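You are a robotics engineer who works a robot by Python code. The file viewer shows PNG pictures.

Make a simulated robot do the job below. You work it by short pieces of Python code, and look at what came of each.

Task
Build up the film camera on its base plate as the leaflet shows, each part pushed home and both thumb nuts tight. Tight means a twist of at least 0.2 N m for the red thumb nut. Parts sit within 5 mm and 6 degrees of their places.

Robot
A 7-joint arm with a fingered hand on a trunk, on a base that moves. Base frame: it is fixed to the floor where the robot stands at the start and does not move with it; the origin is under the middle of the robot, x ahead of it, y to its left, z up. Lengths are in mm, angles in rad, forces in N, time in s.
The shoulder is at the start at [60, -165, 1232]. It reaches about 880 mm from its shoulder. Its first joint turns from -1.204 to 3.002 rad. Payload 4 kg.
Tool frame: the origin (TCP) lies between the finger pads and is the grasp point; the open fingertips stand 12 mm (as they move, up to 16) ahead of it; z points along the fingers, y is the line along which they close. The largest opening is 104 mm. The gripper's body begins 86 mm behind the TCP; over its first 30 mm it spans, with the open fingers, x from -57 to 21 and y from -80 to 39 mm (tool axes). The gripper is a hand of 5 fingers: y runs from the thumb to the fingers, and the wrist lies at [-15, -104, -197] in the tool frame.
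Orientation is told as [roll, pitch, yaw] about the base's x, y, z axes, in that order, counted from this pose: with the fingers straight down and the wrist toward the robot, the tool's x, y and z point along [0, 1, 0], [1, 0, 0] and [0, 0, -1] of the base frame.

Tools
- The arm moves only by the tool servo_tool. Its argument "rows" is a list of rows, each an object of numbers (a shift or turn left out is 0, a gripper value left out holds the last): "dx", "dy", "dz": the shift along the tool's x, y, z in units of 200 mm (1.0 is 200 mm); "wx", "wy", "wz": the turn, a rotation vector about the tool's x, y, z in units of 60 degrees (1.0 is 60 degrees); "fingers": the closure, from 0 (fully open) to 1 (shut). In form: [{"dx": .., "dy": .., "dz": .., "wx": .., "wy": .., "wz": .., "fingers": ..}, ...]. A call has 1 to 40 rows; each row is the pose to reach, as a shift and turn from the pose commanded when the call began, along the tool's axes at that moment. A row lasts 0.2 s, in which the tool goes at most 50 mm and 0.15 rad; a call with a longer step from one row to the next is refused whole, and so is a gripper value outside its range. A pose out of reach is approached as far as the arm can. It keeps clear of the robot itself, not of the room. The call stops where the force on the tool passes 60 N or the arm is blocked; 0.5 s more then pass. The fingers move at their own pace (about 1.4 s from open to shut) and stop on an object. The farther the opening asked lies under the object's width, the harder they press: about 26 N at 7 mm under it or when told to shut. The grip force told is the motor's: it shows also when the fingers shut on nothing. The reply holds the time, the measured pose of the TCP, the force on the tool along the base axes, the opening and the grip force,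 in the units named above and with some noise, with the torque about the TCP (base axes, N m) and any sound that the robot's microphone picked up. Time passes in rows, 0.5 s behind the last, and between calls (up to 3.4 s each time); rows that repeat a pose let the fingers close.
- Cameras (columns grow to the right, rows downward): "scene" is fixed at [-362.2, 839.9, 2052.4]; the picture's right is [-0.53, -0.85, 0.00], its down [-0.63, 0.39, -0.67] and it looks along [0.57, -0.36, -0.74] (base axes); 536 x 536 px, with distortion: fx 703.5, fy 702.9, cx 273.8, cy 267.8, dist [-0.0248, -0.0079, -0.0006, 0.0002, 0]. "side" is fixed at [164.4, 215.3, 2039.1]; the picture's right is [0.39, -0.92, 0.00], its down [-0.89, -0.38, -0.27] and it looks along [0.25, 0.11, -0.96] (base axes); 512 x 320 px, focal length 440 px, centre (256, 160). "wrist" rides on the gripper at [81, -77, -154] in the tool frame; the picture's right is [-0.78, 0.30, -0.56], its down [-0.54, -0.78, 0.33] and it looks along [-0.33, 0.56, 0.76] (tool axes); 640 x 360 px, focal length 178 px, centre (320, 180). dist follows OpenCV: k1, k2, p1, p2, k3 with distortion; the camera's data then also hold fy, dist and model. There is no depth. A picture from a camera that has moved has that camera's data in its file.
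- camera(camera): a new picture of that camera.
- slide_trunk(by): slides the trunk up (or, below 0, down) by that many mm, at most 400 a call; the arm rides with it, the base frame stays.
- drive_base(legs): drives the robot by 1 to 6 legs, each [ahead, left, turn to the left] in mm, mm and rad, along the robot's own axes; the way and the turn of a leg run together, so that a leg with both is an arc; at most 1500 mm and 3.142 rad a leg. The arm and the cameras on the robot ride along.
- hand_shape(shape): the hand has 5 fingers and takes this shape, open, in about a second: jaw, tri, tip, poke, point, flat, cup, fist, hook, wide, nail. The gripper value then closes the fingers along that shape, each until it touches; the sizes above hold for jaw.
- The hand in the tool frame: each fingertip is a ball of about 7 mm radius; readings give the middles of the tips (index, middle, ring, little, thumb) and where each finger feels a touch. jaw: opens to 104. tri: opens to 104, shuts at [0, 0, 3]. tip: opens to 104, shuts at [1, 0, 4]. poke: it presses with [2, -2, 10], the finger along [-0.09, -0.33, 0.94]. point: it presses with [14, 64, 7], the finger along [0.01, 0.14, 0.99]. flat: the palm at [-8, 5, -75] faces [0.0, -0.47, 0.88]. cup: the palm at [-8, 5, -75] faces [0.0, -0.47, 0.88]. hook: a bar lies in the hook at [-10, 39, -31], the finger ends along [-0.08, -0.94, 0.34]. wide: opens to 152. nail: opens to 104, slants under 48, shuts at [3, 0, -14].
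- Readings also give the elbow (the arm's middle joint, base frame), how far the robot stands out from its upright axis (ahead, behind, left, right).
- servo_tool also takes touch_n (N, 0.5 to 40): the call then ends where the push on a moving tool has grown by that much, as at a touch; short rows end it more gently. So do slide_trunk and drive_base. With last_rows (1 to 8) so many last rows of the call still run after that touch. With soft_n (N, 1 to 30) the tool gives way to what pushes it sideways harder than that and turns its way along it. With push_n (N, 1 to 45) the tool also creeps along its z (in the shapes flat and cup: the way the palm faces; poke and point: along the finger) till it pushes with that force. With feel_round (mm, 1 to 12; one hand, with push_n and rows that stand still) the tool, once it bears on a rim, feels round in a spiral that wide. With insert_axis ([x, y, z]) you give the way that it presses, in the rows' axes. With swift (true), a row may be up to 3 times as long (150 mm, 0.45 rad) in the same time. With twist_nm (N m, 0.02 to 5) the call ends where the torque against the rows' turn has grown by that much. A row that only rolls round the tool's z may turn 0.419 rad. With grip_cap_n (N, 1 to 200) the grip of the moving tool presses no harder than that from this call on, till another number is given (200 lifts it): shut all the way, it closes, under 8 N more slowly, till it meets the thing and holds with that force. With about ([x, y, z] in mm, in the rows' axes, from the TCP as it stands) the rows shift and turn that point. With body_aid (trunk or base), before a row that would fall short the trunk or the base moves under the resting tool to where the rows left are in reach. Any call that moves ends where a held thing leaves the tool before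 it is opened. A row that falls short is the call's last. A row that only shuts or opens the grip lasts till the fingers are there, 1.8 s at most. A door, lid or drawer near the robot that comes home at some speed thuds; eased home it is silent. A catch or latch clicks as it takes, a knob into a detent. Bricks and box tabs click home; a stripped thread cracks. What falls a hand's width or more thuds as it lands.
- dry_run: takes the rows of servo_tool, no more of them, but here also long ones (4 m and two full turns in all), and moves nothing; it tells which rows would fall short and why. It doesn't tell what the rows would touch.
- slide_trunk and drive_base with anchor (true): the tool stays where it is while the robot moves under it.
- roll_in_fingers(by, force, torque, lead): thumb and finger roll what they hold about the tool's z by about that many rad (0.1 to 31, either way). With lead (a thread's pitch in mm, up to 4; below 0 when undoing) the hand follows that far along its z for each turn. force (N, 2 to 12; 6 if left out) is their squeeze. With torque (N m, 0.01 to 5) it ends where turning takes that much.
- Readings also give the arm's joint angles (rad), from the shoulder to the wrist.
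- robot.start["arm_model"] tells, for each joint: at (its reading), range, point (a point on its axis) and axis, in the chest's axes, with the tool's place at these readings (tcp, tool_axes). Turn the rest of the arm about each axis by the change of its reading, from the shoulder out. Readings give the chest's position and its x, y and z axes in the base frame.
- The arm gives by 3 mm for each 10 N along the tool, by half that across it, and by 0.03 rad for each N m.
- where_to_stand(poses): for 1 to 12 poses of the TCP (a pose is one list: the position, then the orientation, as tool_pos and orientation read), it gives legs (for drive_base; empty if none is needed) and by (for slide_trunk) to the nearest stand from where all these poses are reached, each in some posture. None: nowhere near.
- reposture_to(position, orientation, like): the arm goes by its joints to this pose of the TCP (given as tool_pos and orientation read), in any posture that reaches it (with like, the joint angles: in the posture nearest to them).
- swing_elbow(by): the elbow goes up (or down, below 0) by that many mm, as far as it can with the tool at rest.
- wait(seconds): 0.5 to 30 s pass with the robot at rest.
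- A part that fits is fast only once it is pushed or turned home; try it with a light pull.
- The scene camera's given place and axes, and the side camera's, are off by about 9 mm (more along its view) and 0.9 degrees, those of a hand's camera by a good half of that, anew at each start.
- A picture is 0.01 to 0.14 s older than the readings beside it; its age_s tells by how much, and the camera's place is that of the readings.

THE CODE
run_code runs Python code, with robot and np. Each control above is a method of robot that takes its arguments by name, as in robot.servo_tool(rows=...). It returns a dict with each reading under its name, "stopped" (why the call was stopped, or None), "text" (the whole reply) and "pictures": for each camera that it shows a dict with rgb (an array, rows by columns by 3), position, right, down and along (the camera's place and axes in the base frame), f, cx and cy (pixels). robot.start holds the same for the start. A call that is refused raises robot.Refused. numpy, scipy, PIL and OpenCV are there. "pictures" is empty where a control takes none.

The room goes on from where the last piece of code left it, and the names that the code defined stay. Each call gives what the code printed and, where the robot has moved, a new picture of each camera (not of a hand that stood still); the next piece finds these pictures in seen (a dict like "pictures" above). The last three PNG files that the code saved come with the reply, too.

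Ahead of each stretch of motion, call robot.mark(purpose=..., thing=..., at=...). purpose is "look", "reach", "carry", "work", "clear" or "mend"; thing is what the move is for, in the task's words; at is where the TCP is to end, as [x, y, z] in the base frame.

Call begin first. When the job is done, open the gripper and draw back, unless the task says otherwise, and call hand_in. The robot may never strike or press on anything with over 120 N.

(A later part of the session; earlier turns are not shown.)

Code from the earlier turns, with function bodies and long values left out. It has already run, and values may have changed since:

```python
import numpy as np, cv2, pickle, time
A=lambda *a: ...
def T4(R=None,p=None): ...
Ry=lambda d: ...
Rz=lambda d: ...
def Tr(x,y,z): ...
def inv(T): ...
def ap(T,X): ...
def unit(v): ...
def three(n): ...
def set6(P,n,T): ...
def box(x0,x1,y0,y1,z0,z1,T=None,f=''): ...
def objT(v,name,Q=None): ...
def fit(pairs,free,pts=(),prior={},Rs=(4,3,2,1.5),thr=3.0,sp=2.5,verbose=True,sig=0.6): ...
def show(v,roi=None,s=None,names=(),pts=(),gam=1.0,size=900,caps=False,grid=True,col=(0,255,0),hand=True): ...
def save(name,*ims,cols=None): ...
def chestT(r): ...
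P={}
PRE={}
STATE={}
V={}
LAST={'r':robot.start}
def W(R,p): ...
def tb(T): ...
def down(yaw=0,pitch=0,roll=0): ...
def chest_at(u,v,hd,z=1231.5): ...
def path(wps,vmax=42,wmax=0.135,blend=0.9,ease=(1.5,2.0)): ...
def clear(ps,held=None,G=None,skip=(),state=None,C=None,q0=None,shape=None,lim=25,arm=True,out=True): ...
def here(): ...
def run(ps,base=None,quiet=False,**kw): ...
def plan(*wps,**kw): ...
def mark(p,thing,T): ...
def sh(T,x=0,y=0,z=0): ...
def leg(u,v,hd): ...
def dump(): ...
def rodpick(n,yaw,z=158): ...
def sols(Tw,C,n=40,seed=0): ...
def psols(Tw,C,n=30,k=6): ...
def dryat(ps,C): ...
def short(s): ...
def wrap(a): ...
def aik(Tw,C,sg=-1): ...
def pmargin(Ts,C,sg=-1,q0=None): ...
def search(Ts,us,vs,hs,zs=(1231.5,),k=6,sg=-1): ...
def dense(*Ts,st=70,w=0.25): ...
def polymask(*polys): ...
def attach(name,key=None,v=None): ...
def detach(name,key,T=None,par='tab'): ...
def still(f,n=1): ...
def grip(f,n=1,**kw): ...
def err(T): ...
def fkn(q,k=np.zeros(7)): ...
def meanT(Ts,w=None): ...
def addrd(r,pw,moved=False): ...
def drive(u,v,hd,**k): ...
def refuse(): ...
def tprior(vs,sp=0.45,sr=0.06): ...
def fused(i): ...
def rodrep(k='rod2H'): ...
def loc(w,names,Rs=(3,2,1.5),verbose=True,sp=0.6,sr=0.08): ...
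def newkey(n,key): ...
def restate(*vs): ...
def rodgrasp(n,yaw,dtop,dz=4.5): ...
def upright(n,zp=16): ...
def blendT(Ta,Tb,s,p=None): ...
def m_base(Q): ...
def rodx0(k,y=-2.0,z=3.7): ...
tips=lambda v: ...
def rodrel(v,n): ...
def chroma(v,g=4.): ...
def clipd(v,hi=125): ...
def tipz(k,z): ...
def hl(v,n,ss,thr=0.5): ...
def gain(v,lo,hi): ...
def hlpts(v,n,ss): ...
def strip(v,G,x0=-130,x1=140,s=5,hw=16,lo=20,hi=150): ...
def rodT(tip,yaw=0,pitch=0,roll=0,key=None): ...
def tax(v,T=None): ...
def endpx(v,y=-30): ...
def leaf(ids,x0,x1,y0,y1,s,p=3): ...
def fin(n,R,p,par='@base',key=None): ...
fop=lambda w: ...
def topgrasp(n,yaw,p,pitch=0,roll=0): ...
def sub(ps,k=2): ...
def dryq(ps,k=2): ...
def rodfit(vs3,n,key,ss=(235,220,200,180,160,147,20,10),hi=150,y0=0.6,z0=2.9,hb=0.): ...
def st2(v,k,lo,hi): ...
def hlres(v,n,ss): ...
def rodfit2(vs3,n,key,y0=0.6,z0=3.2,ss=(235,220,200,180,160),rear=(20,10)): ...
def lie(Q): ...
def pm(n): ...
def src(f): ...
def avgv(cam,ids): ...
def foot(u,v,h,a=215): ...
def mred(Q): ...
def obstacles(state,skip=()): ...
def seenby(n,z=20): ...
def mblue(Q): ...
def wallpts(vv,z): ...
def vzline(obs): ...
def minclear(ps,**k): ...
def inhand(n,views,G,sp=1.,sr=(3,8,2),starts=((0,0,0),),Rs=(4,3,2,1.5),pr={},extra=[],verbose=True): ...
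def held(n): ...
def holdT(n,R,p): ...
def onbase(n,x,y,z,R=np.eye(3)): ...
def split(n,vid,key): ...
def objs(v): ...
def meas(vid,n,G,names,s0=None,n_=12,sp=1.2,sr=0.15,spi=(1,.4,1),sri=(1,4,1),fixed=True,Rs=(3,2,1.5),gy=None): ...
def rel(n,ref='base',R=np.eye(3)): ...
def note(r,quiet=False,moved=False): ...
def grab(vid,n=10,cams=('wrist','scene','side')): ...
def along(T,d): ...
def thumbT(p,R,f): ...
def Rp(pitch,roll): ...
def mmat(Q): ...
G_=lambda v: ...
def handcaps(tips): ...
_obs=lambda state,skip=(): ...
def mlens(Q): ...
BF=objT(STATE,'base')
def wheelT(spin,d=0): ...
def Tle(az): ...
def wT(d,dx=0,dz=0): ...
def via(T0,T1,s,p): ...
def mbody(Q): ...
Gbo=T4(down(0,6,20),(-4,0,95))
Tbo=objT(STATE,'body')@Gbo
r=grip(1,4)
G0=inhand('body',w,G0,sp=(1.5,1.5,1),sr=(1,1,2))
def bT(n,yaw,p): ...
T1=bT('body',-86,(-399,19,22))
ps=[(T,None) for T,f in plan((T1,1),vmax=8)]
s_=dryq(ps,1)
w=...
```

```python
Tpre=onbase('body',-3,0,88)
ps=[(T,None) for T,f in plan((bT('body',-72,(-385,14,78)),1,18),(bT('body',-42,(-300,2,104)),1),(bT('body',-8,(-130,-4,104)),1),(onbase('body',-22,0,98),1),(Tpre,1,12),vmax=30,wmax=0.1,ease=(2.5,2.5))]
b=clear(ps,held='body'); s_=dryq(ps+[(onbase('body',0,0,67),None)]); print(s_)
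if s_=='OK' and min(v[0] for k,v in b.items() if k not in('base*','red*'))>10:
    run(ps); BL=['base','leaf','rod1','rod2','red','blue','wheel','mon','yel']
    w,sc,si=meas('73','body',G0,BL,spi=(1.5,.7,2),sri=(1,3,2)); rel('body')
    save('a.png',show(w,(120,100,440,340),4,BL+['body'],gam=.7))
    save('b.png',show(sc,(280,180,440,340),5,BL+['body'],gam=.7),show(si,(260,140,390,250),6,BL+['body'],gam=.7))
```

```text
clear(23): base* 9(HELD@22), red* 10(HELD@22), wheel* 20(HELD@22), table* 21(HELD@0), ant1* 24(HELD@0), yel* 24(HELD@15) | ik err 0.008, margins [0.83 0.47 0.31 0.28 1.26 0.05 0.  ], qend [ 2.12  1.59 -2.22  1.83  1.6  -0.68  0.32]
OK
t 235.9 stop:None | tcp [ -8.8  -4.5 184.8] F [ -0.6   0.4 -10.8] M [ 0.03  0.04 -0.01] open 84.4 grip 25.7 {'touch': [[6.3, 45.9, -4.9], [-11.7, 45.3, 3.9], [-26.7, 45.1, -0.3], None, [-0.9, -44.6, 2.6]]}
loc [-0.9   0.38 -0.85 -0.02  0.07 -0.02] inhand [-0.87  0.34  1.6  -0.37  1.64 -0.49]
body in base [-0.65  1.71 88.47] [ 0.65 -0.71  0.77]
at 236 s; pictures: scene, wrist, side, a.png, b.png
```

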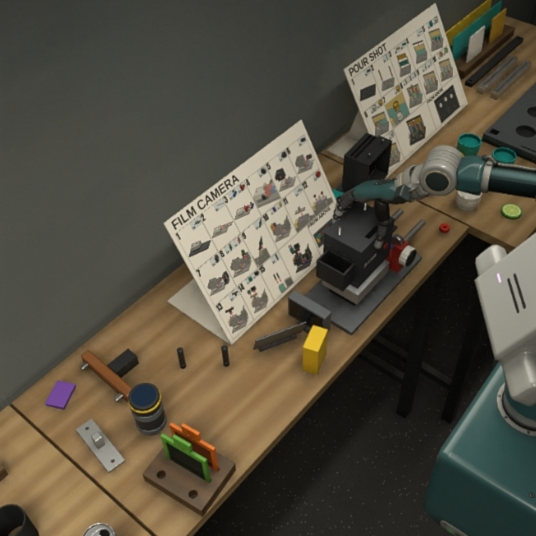

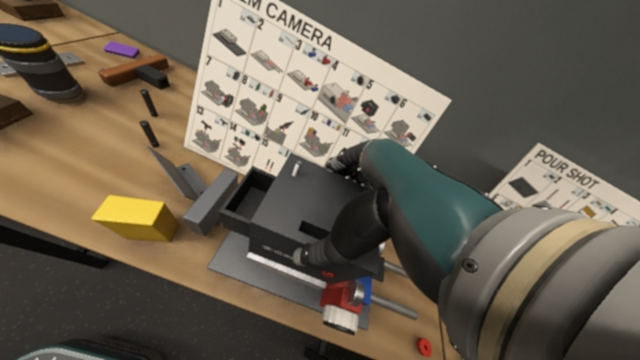

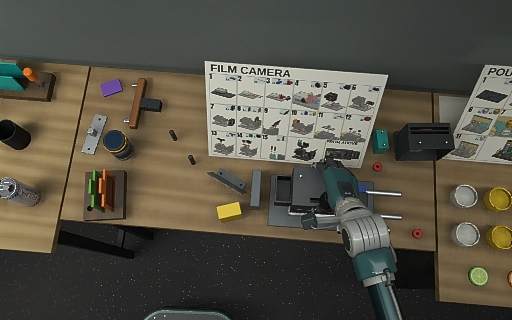

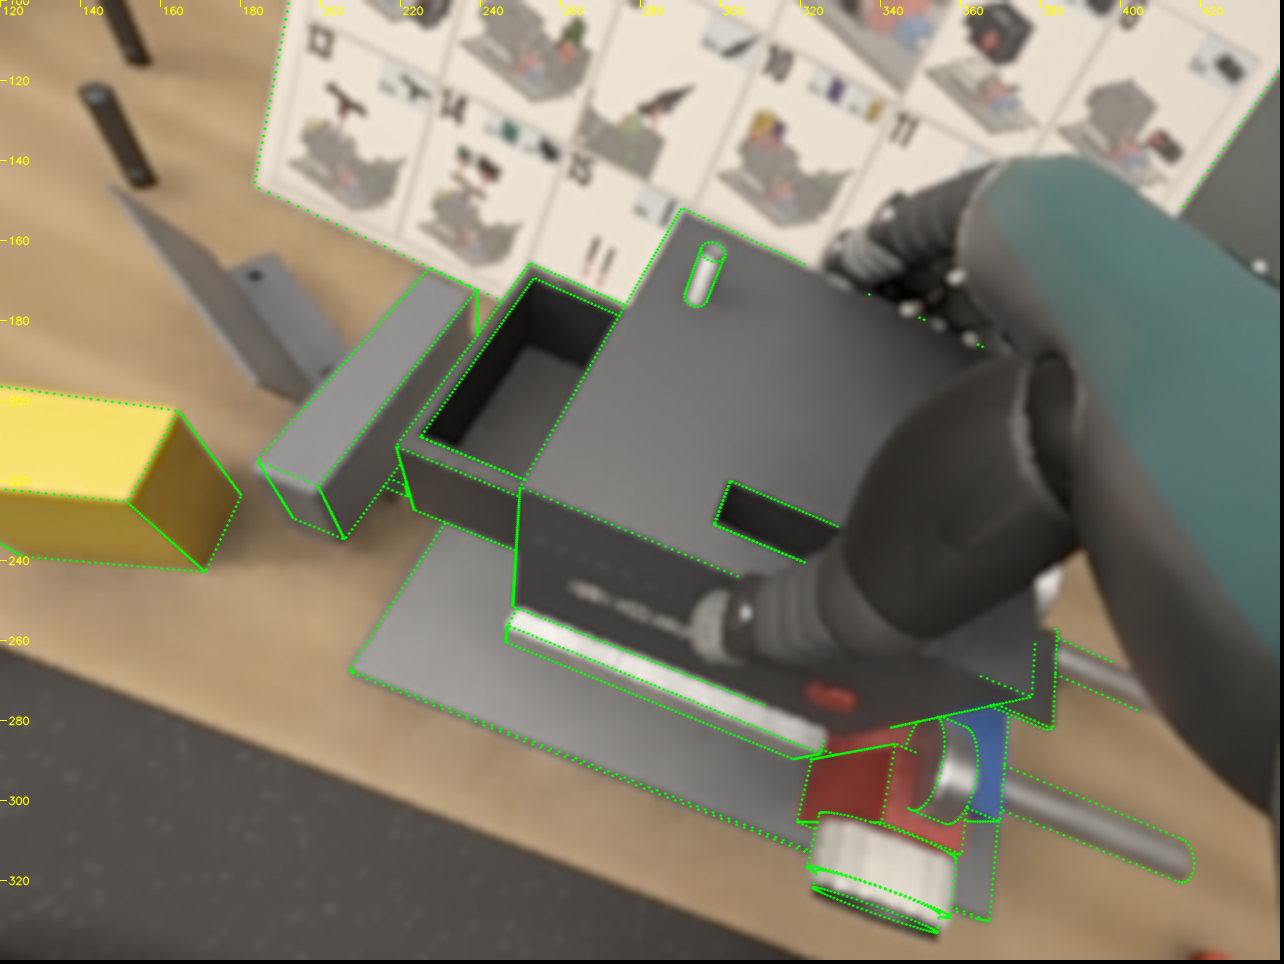

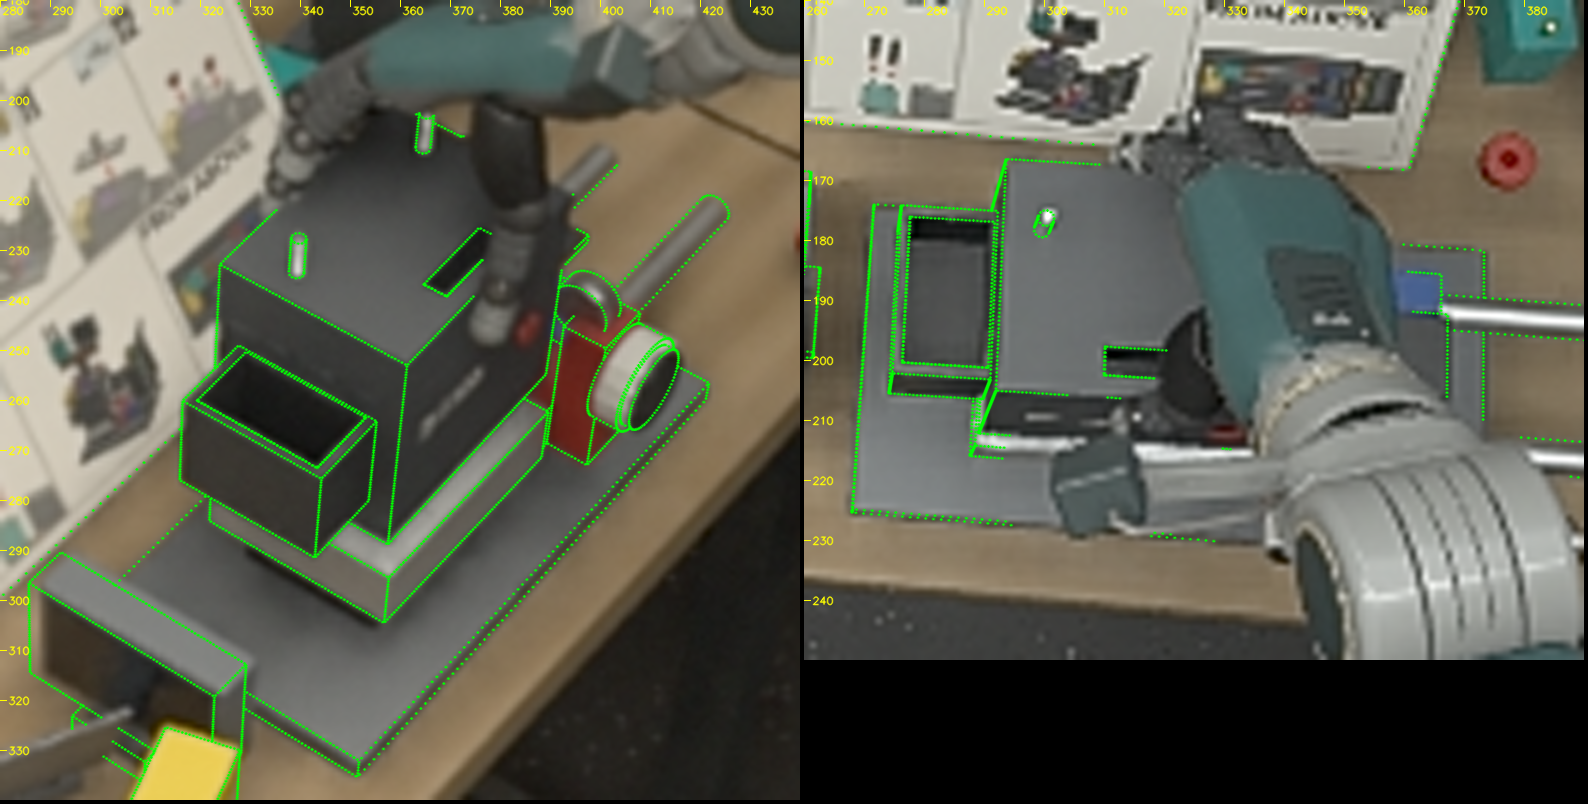

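```python
ps=[(onbase('body',0,0,z),None) for z in (85.5,83,81.5,80,78.5,77,75,73,71,69,67.5,66,64.5,63)]
r=run(ps,touch_n=6); rel('body');
```

```text
t 239.3 stop:stopped in row 14: the force on the tool changed by as much as was asked; the commanded pose now lies on the row's line, as far along as the tool got | tcp [ -5.6  -4.4 166.2] F [ 0.2  1.7 -7.7] M [0.06 0.03 0.01] open 85.0 grip 25.6 {'touch': [[5.9, 45.5, -4.7], [-10.8, 44.8, 4.1], [-27.0, 44.6, -0.5], None, [0.8, -45.1, 3.2]], 'stopped in row 14': "the force on the tool changed by as much as was asked; the commanded pose now lies on the row's line, as far along as the tool got"}
body in base [ 0.16  0.54 69.18] [0.16 0.02 0.28]
at 239 s; pictures: scene, wrist, side
```

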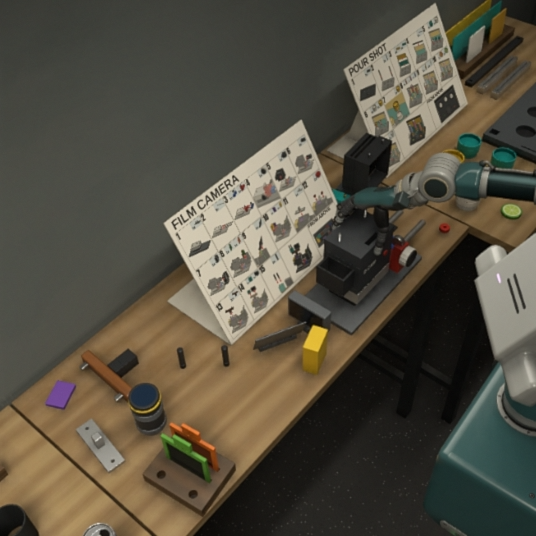

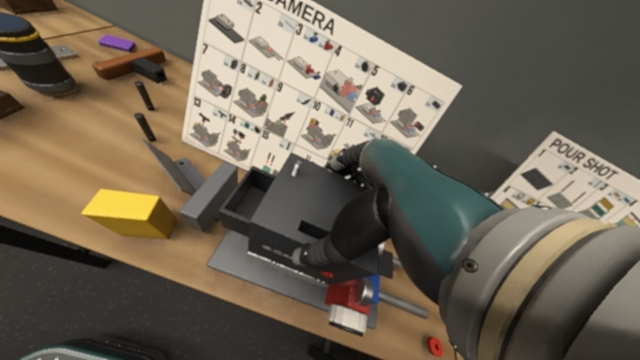

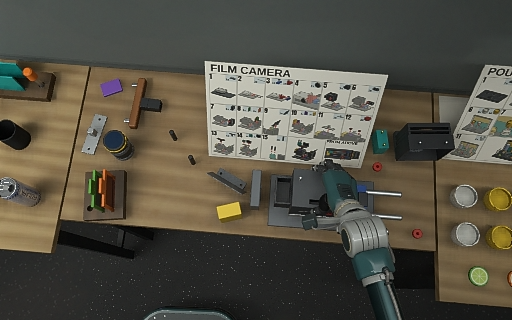

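```python
mark('work','camera body',sh(here(),0,0,-2))
T0=here(); ps=[(sh(T0,0,0,-z),None) for z in np.arange(1.2,13,1.2)]
r=run(ps,touch_n=19); rel('body')
w,sc,si=meas('74','body',G0,BL,spi=(1.5,.7,2),sri=(1,3,2)); rel('body')
save('a.png',show(w,(200,180,400,330),5,BL+['body'],gam=.7),show(sc,(300,230,420,330),6,[],gam=.6))
```

```text
t 241.8 stop:stopped in row 10: the force on the tool changed by as much as was asked; the commanded pose now lies on the row's line, as far along as the tool got | tcp [ -4.7  -3.6 166.2] F [ 0.6  0.  -2.7] M [ 0.04 -0.03  0.11] open 84.6 grip 25.6 {'touch': [[7.7, 46.3, -5.3], [-10.3, 45.3, 3.0], [-26.8, 45.3, -0.2], [-43.7, 45.7, -21.6], [-0.6, -44.6, 2.5]], 'heard': 'snap', 'stopped in row 10': "the force on the tool changed by as much as was asked; the commanded pose now lies on the row's line, as far along as the tool got"}
body in base [ 1.4   1.18 69.18] [ 0.05 -0.18  0.49]
loc [-0.46  0.06 -0.62 -0.12  0.1  -0.13] inhand [-0.04 -0.07  1.54 -0.58  1.78 -0.06]
body in base [-0.19  0.71 69.3 ] [0.25 0.02 0.11]
at 242 s; pictures: scene, wrist, side, a.png
```

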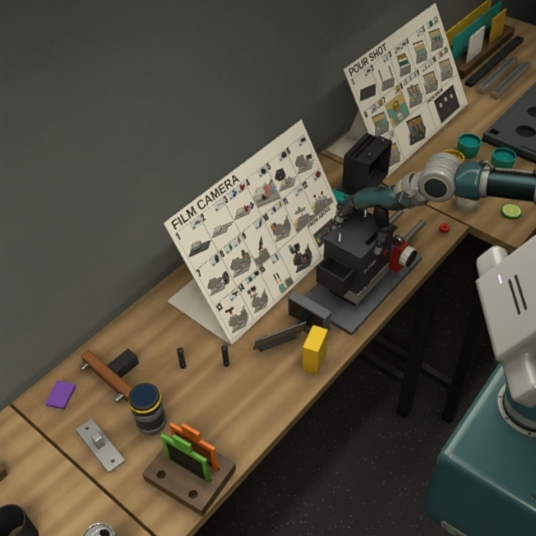

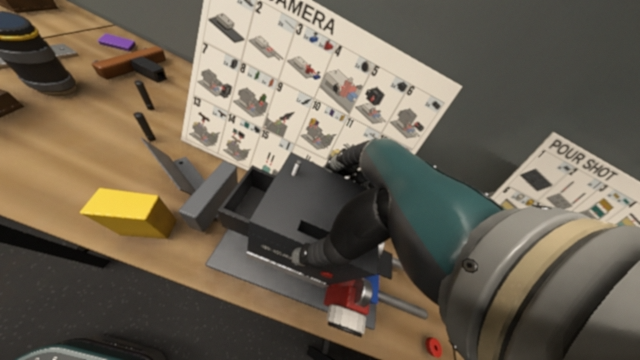

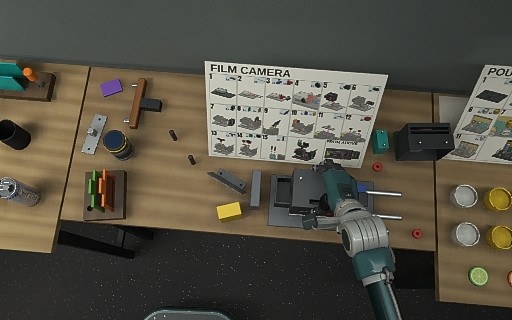

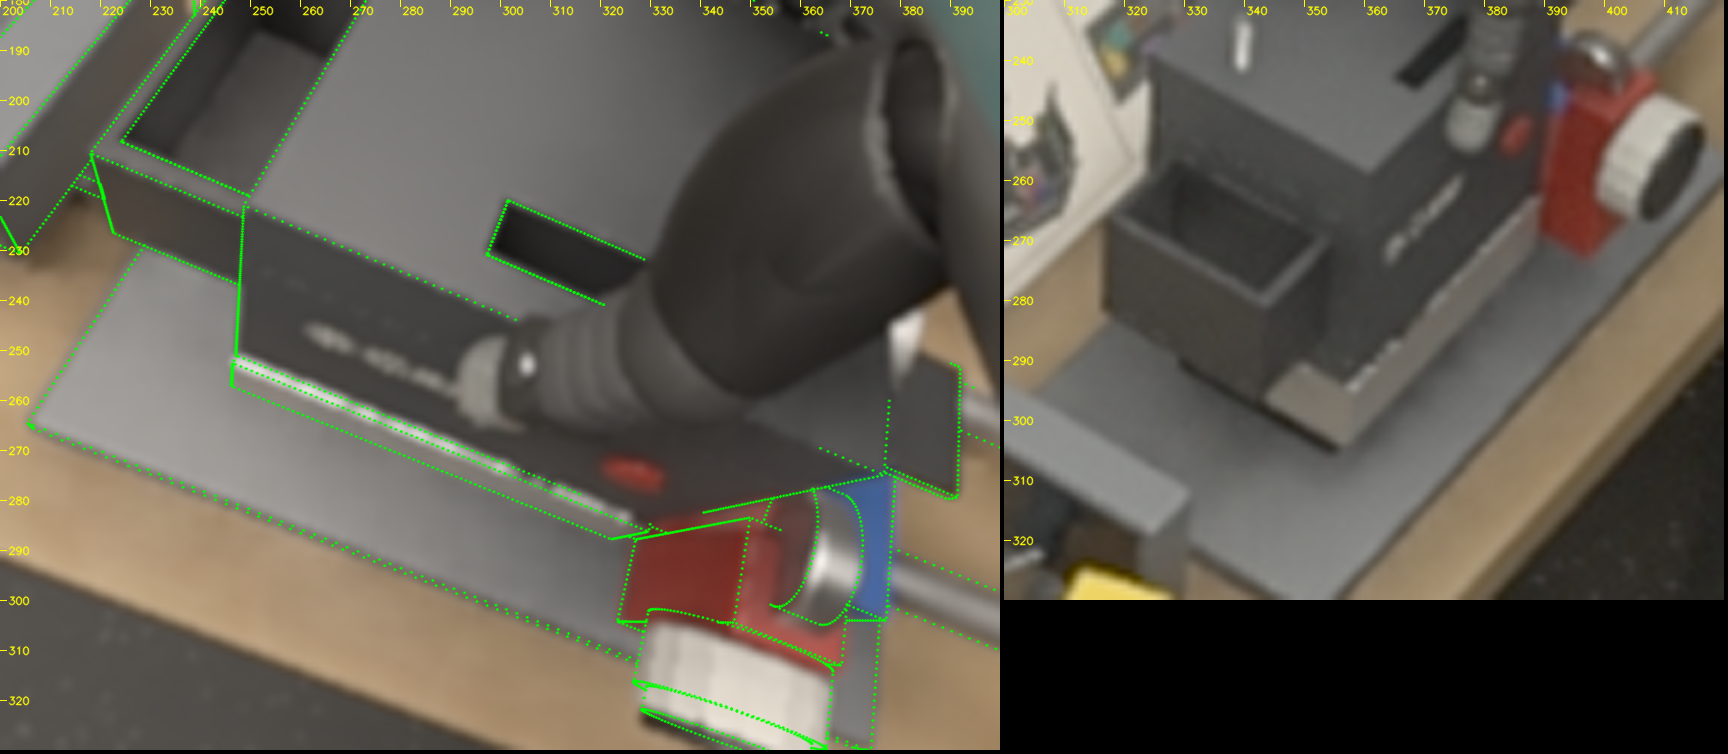

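```python
fin('body',np.eye(3),(-0.1,0.4,69.0)); dump()
for n in('rack','green','orange'): pm(n)
print({k:round(v,2) for k,v in P.items() if k.startswith('f.') or k.startswith('rk.')}); print(seenby('orange'))
save('a.png',*[show(V[k],['green','orange'],None,['green','orange','rack'],size=560,gam=.7) for k in('wr53','wr69','sc73','si73','wr35','wr36')],cols=3)
```

```text
rack rack1 [-547.1  -28.     0. ] [0.  0.  7.5]
   box [-51.9  51.9 -64.9  64.9   0.   27.1] 
green green1 [-547.3  -27.2  104.3] [0.  0.4 7.9]
   box [ -2.9   2.9 -46.9  46.9 -95.    0. ] 
   box [ -2.9   2.9 -17.2  17.2   0.   23.7] 
orange orange1 [-520.8  -24.5  104.1] [-0.1 -1.7  4.6]
   box [ -2.9   2.9 -46.9  46.9 -95.    0. ] 
   box [ -2.9   2.9 -17.2  17.2   0.   23.7] 
{'rk.l': 103.85, 'rk.w': 129.73, 'rk.h': 27.09, 'f.t': 5.74, 'f.w': 93.87, 'f.h': 95.0, 'f.tw': 34.35, 'f.th': 23.71}
[('wr5', 268), ('wr6', 201), ('wr7', 230), ('wr8', 230), ('wr9', 260), ('wr33', 99), ('wr34', 98), ('wr35', 228), ('wr36', 298), ('wr37', 297), ('wr50', 25), ('wr53', 148), ('wr54', 148), ('wr56', 8), ('wr57', 12), ('wr58', 39), ('wr59', 58), ('wr64', 58), ('wr66', 22), ('wr67', 9), ('wr68', 43), ('wr69', 179), ('wr70', 50), ('wr71', 24), ('wr72', 36)]
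at 242 s; pictures: a.png
```

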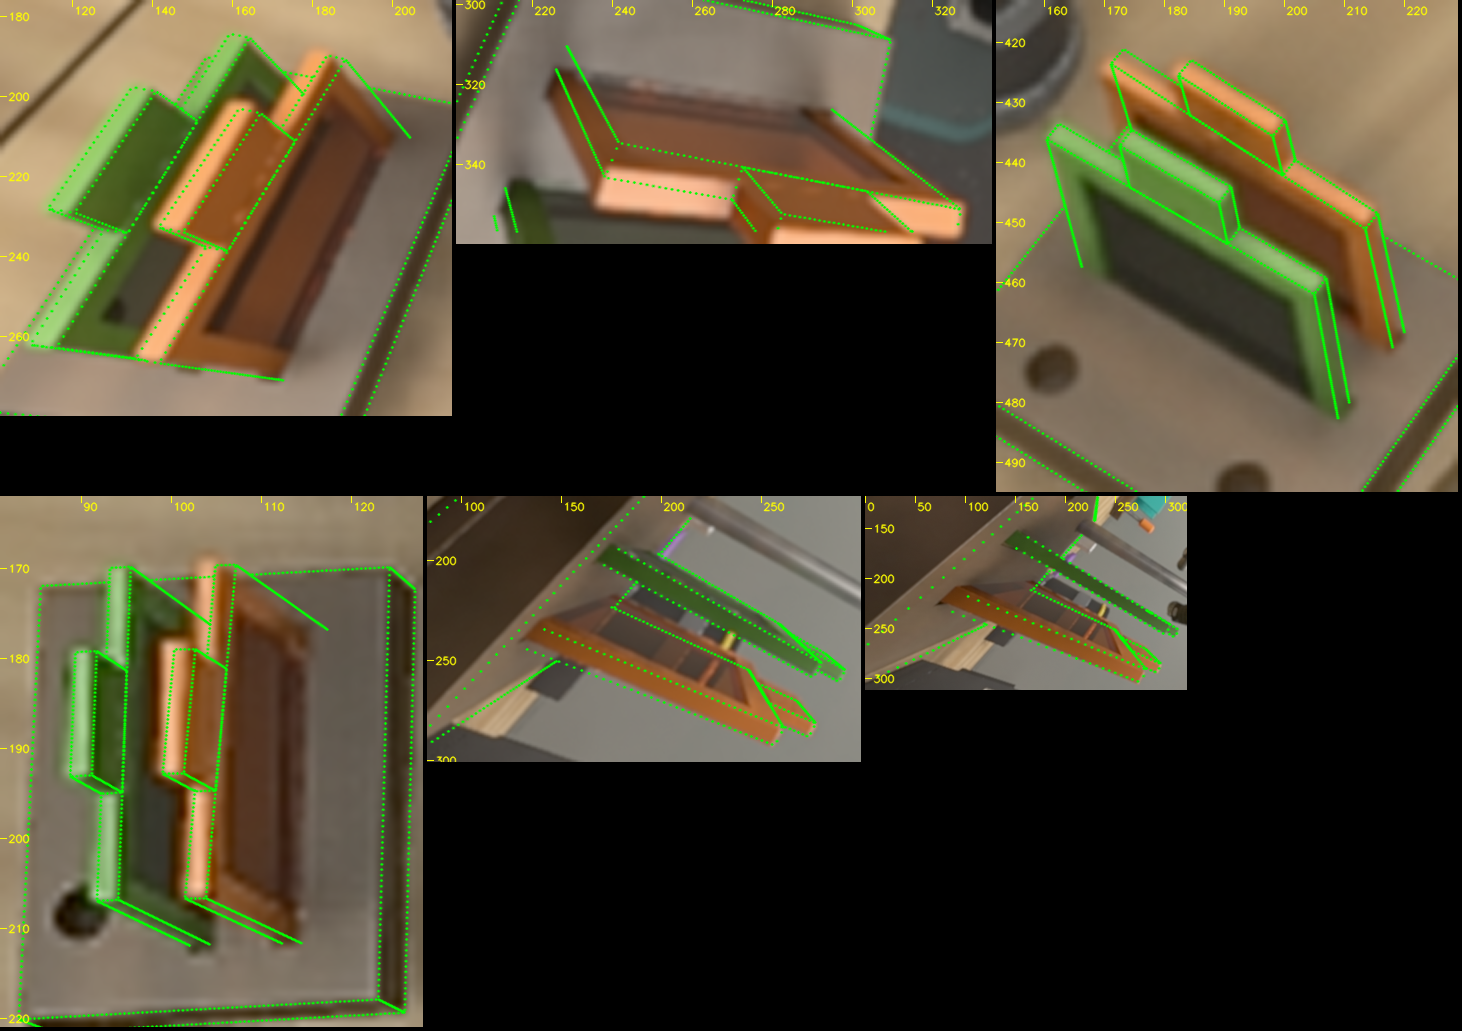

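```python
set6(P,'orange1',T4(Rz(7.8),(-523.3,-24.2,104.2))); set6(P,'green1',T4(Rz(7.8),(-547.6,-27.4,104.2)))
def mfil(Q):
    t=Q['f.t']/2; w=Q['f.w']/2
    return [box(-t,t,-w,w,-Q['f.h'],0),box(-t,t,-Q['f.tw']/2,Q['f.tw']/2,0,Q['f.th'])]
SC=avgv('sc',[str(i) for i in (60,61,63,64,65,68,73,74)]); SI=avgv('si',[str(i) for i in (60,61,63,64,65,68,73,74)])
vf=[V[k] for k in('wr53','wr69','wr35','wr36','wr66','wr70')]; t=tprior([V['wr35'],V['wr36']],1,.1)
fr=[n+'.'+k for n in('orange1','green1') for k in('x','y','z','rx','ry','rz')]
fit([(v,['green','orange','rack']) for v in vf+[SC,SI]],fr+three('rack1')+['f.t','f.w','f.tw','f.th','rk.l','rk.w','rk.h']+list(t),prior={**t,**{k:(P[k],1.5 if k[-3]!='.' else 1.) for k in fr}},Rs=(4,3,2,1.5),sp=2.5,verbose=['or','gr','f.','r'])
save('a.png',*[show(v,['green','orange'],None,['green','orange','rack'],size=560,gam=.7) for v in (vf[0],vf[1],SC,SI)],cols=4)
BF=objT(STATE,'base'); mnt=A(-0.1+P['c.l']+P['c.ml'],0.4,69+P['c.mz']); print(mnt)
lensP=BF@T4(Ry(90),mnt-A(P['le.z0'],0,0))
for al in (30,38,45):
  Gle=inv(lensP)@BF@T4(down(0,0,90-al),mnt+A(60-10.5,0,0))@Tr(0,0,-1)
  print('lean',al,end=' '); clear([(lensP@Gle,0.42)],arm=False,lim=15)
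  for az in (60,75,90,105): print('  ',az,end=' '); clear([(Tle(az),0.22),(sh(Tle(az),0,0,30),0.22),(sh(Tle(az),0,0,70),0.22)],arm=False)
```

```text
n 3144 med|e| 0.22 orange1.x=-522.62(0.05) orange1.y=-24.31(0.11) orange1.z=104.89(0.15) orange1.rx=0.10(0.12) orange1.ry=0.08(0.05) orange1.rz=7.52(0.06) green1.x=-547.38(0.06) green1.y=-27.77(0.12) green1.z=105.07(0.16) green1.rx=0.20(0.17) green1.ry=0.03(0.06) green1.rz=7.36(0.08) rack1.x=-547.07(0.05) rack1.y=-28.02(0.07) rack1.rz=7.55(0.05) f.t=5.71(0.04) f.w=93.10(0.13) f.tw=35.00(0.30) f.th=24.00(0.17) rk.l=103.67(0.10) rk.w=129.57(0.13) rk.h=27.14(0.05)
[ 71.28   0.4  137.64]
lean 30 clear(1): 
   60 clear(3): lens 11(idx@0), orange 18(cam@0), green 20(cam@0)
   75 clear(3): lens 11(idx@0)
   90 clear(3): lens 11(idx@0)
   105 clear(3): lens 11(idx@0), orange 21(idx@0)
lean 38 clear(1): 
   60 clear(3): green 10(cam@0), lens 11(idx@0), orange 12(cam@0)
   75 clear(3): lens 11(idx@0), orange 18(palm@0), green 21(palm@0)
   90 clear(3): lens 11(idx@0), orange 15(palm@0), green 18(idx@0)
   105 clear(3): orange 10(idx@0), lens 11(idx@0), green 20(idx@0)
lean 45 clear(1): 
   60 clear(3): green -4(cam@0), orange 0(palm@0), lens 12(idx@0)
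   75 clear(3): orange 7(palm@0), green 10(palm@0), lens 12(idx@0)
   90 clear(3): orange 4(palm@0), green 9(palm@0), lens 12(idx@0)
   105 clear(3): orange 2(palm@0), lens 12(idx@0), green 16(idx@0)
at 242 s; pictures: none, as the robot has not moved
```

```python
al=35
Gle=inv(lensP)@BF@T4(down(0,0,90-al),mnt+A(53-10.5,0,0))@Tr(0,0,0)
Gle=Tr(*(-7*unit(np.r_[(Gle[:3,2])[:2],0])))@Gle
print(ap(Gle,[[6,34,3],[-11,34,4],[-28,30,0],[-43,30,-17],[0,-34,2]]).round(1))
Tl=Tle(82); clear([(Tl,0.22),(sh(Tl,0,0,30),0.22),(sh(Tl,0,0,70),0.22)],arm=False)
T0=here(); T1=sh(T0,0,0,42); Tpl=sh(Tl,8,-8,75); T2=via(T0,Tl,0.3,(-150,0,215)); T3=via(T0,Tl,0.85,(-440,65,180))
ps=[(T0,0.3),(T0,0)]+path([(T0,0),(T1,0,20),(T2,0.1),(T3,0.2),(Tpl,0.2,30)])
b=clear(ps[2:]); s_=dryq(ps+[(Tl,0.2)]); print(s_)
C=chestT(LAST['r']); print(pmargin([Tl],C),pmargin([lensP@Gle,sh(lensP@Gle,30,0,0)],C))
if s_=='OK' and min(v[0] for k,v in b.items() if k not in('body',))>8:
    mark('reach','lens',Tl); run(ps[1:])
    w,sc,si=grab('75',10); loc(w,['lens','top','pur','green','orange','rack','ant1'],Rs=(5,3,2,1.5),sp=2,sr=.25); err(Tl)
    save('a.png',show(w,None,2,['lens','top','pur','green','orange','rack','ant1','handle'],gam=.8))
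```

```text
[[-10.2  34.   47.1]
 [  4.3  34.   56. ]
 [ 15.9  30.   69.1]
 [ 18.5  30.   91.6]
 [ -5.9 -34.   51.4]]
clear(3): lens 11(ring@0), orange 11(palm@0), green 14(palm@0)
clear(18): body 5(lit@0), lens 17(idx@17) | ik err 0.002, margins [1.15 0.67 0.58 0.43 1.26 1.28 2.45], qend [ 1.66  0.26 -1.99  1.55  0.88 -0.53  0.2 ]
OK
0.6684227836465779 0.1144796137711675
t 248.1 stop:None | tcp [-510.2   87.1  126.5] F [ 0.3  0.3 -0.6] M [-0.01 -0.01  0.03] open 83.3 grip 0.1 
loc [-1.3   1.03 -0.02 -0.11 -0.01 -0.02]
err tool axes [-38.82  -8.87 -63.51] [-0.02  0.3   0.36]
at 248 s; pictures: scene, wrist, side, a.png
```

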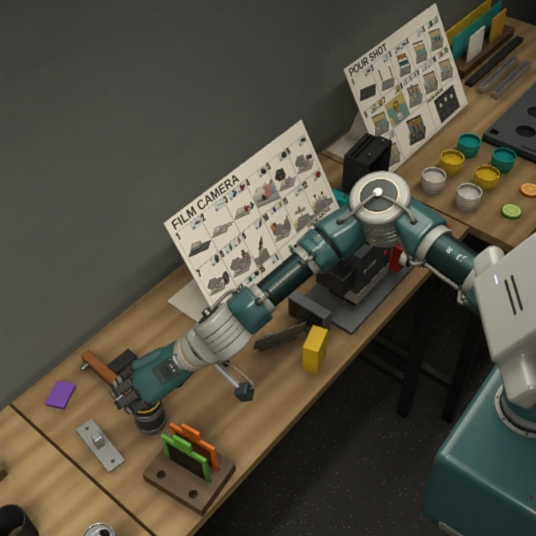

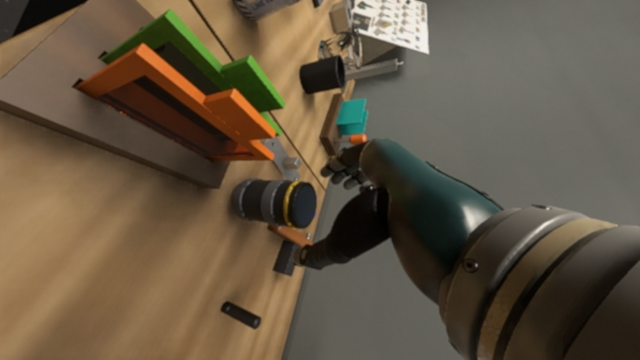

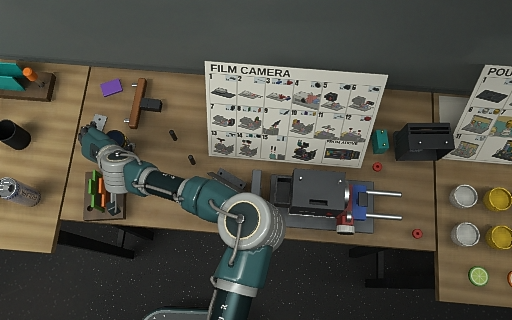

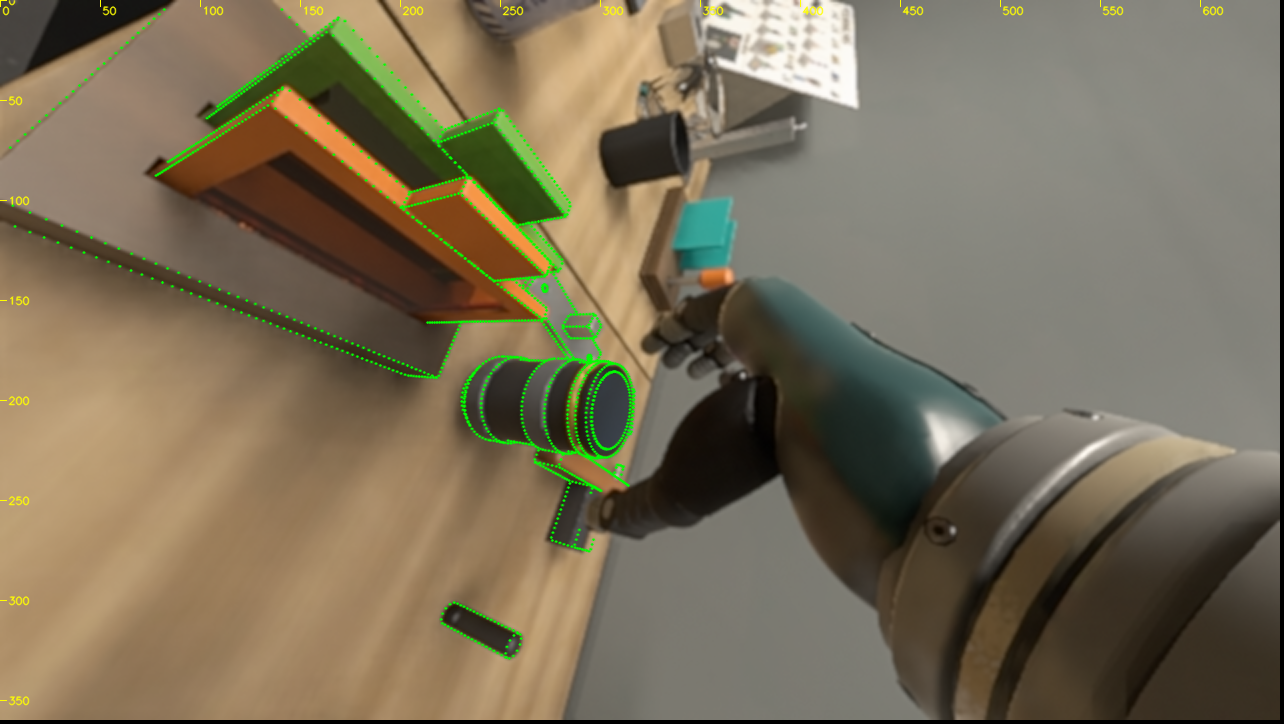

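```python
ps=plan((sh(Tl,0,0,45),0.2),(Tl,0.28),vmax=18); clear(ps); r=run(ps,touch_n=4); err(Tl)
if not r['stopped']:
    grip(1,3,grip_cap_n=22); print(LAST['r']['fingertips'])
    w,sc,si=grab('76',10); loc(w,['top','green','orange','rack','ant1'],sp=1.5,sr=.2); attach('lens'); restate(w); G0=held('lens')
    G1=inhand('lens',w,G0,sp=(2,2,2),sr=(2,2,2))
    print(tb(here()@G1).round(2))
    save('a.png',show(w,(220,130,400,280),6,['lens'],gam=.6))
```

```text
clear(6): lens 8(mid@4), orange 11(palm@5), green 14(palm@5) | ik err 0.002, margins [1.34 0.62 0.59 0.98 2.   1.48 2.77], qend [ 1.47  0.22 -1.97  1.41  0.7  -0.48  0.23]
t 251.4 stop:None | tcp [-519.    94.6   53.7] F [-0.1  0.  -0.2] M [-0.    0.02  0.  ] open 76.2 grip 0.1 
err tool axes [-0.86 -0.11 -0.26] [0.31 0.09 0.24]
t 253.8 stop:None | tcp [-519.8   95.1   54.5] F [1.3 0.6 0.9] M [-0.03 -0.05  0.02] open 44.0 grip 21.6 {'mean force': [-0.17, 0.07, 0.18], 'touch': [[4.8, 24.9, 5.9], [-10.6, 26.3, 3.9], [-25.8, 23.3, -1.1], None, [-0.3, -27.8, 3.0]]}
[[6.4, 29.4, 3.7], [-11.2, 31.5, 4.2], [-28.2, 26.7, -0.4], [-41.9, 38.6, -11.7], [-0.3, -32.7, 3.0]]
loc [-0.81  0.67 -0.21 -0.21 -0.12  0.17]
inhand [-0.9   0.63  1.55  0.44 -0.39 -0.4 ] sd [0.25 0.47 0.88 1.17 0.49 1.65] score 118
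[[   1.     -0.     -0.01 -517.97]
 [   0.      1.     -0.01  102.98]
 [   0.01    0.01    1.     -0.7 ]
 [   0.      0.      0.      1.  ]]
at 254 s; pictures: scene, wrist, side, a.png
```

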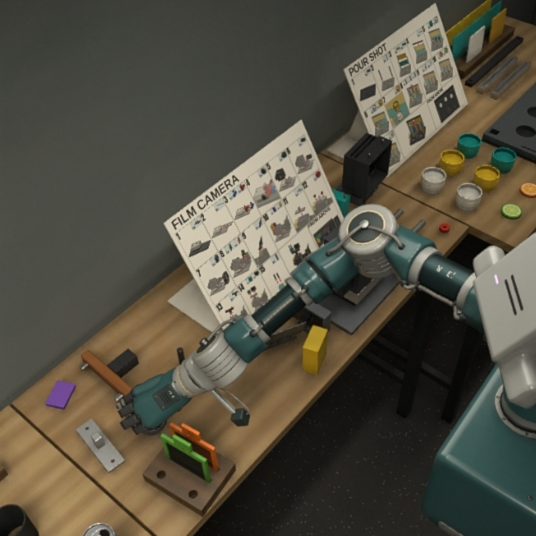

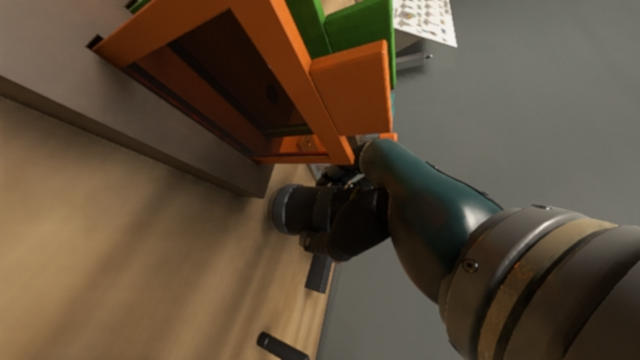

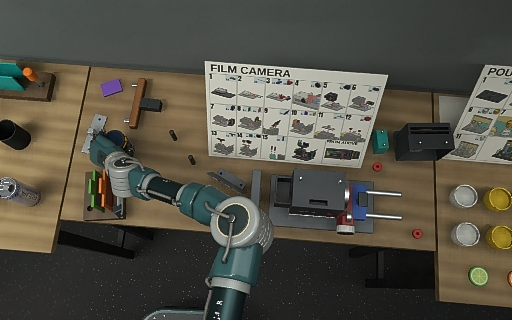

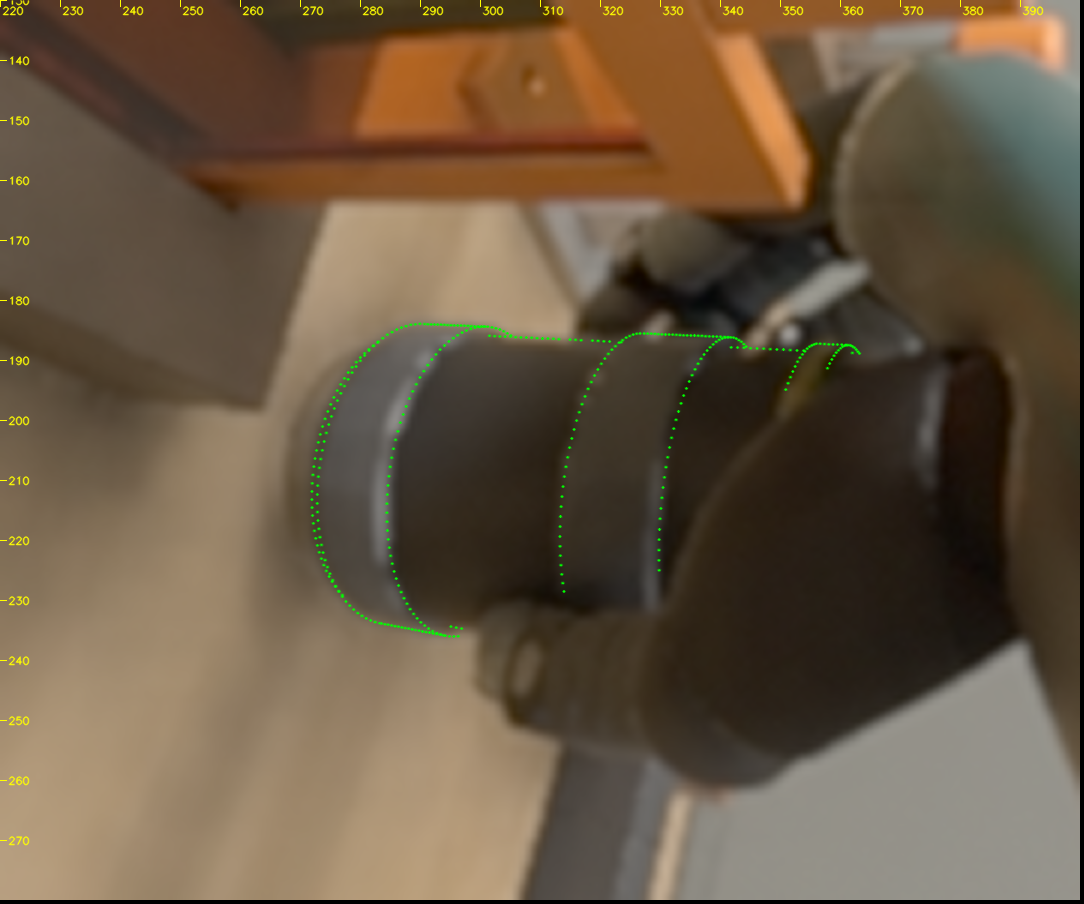

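```python
P['le.rs']=23.4; G0=G1; PRE['lensH']=G0; set6(P,'lensH',np.eye(4))
Gm=T4(down(90,4,0),(34.7,0,139.5)); Tm_=objT(STATE,'mat')@Gm
Tmp=[BF@Tr(x,0.4,40.3)@Gm for x in (262,156)]
Tlp=[sh(lensP@Gle,20,0,30),lensP@Gle]
res=[]
for u in range(-200,250,50):
  for v in (-560,-520,-480,-440):
    for h in (80,92,105):
     for z in (1240,):
      C=chest_at(u,v,h,z); m=[pmargin(Tlp,C),pmargin([sh(Tm_,0,0,40),Tm_],C),pmargin(Tmp,C)]; res.append((round(min(m),2),u,v,h,z,np.round(m,2)))
for r in sorted(res,key=lambda r:-r[0])[:14]: print(r)
```

```text
(np.float64(0.69), 150, -560, 80, 1240, array([0.69, 0.69, 0.71]))
(np.float64(0.64), 100, -560, 80, 1240, array([0.69, 0.69, 0.64]))
(np.float64(0.64), 200, -560, 80, 1240, array([0.71, 0.64, 0.75]))
(np.float64(0.6), 50, -560, 80, 1240, array([0.71, 0.66, 0.6 ]))
(np.float64(0.59), 50, -560, 92, 1240, array([0.59, 0.93, 0.61]))
(np.float64(0.58), 0, -520, 80, 1240, array([0.61, 0.91, 0.58]))
(np.float64(0.57), 200, -560, 92, 1240, array([0.57, 0.96, 0.8 ]))
(np.float64(0.56), 50, -520, 80, 1240, array([0.56, 0.99, 0.61]))
(np.float64(0.56), 100, -560, 92, 1240, array([0.56, 0.98, 0.67]))
(np.float64(0.56), 200, -520, 80, 1240, array([0.56, 0.74, 0.81]))
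(np.float64(0.55), 0, -560, 92, 1240, array([0.64, 0.85, 0.55]))
(np.float64(0.55), 0, -560, 105, 1240, array([0.55, 1.04, 0.56]))
(np.float64(0.55), 150, -560, 92, 1240, array([0.55, 0.99, 0.74]))
(np.float64(0.54), 100, -520, 80, 1240, array([0.54, 0.94, 0.69]))
at 254 s; pictures: none, as the robot has not moved
```

```python
def lT(d,dy=0,dz=0):
    "lens with its shoulder d before the mount face; spun so that the closing line lies along v"
    G=held('lens'); ax=G[:3,2]; y=unit(A(0,1,0)-ax*ax[1]); Fh=T4(np.c_[ax,y,np.cross(ax,y)],ap(G,[0,0,P['le.z0']]))
    return BF@Tr(*(mnt+A(d,dy,dz)))@inv(Fh)
T0=here(); Tf=lT(18); T1=sh(T0,4,6,75); T2=via(T0,Tf,0.35,(-420,85,200)); T3=via(T0,Tf,1,(-225,20,250))
ps=[(T,None) for T,f in plan((T1,1,22),(T2,1),(T3,1),wmax=0.12)]
b=clear(ps,held='lens'); s_=dryq(ps); print(s_)
if s_=='OK' and min(v[0] for k,v in b.items() if k not in('table*',))>8:
    mark('carry','lens',lT(0)); run(ps)
    w,sc,si=meas('77','lens',G0,['body','leaf','base','yel','mon'],spi=(2,1,2),sri=(3,5,3),Rs=(5,4,3,2,1.5),sp=2,sr=.2); print(tb(here()@held('lens')).round(2)); print(LAST['r']['fingertips'])
    save('a.png',show(w,(220,130,400,280),5,['lens'],gam=.6),show(sc,'lens',None,['lens'],gam=.6,size=600))
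```

```text
clear(23): table* 6(HELD@0), orange 19(palm@0), green 20(palm@0) | ik err 0.002, margins [1.29 0.63 0.6  0.59 0.9  1.49 2.33], qend [ 1.55  1.33 -1.7   1.92  1.97 -0.38  0.67]
OK
t 258.8 stop:None | tcp [-225.6   21.7  248.6] F [-0.8  0.2 -3.1] M [ 0.05  0.   -0.03] open 43.3 grip 21.9 {'touch': [[4.0, 25.3, 5.8], [-10.7, 25.9, 3.8], [-26.0, 22.8, -1.3], None, [-1.5, -28.3, 2.8]]}
loc [ 0.76  0.23 -0.62 -0.15  0.01  0.04] inhand [ 0.02 -1.03 -0.32 -0.13 -1.75  1.68]
[[  -0.01    0.03    1.   -280.16]
 [  -0.99    0.12   -0.02   21.69]
 [  -0.13   -0.99    0.03  239.92]
 [   0.      0.      0.      1.  ]]
[[5.3, 29.4, 4.1], [-11.9, 29.8, 4.7], [-28.2, 26.7, -0.4], [-43.4, 41.7, -12.3], [-1.6, -33.1, 2.9]]
at 259 s; pictures: scene, wrist, side, a.png
```

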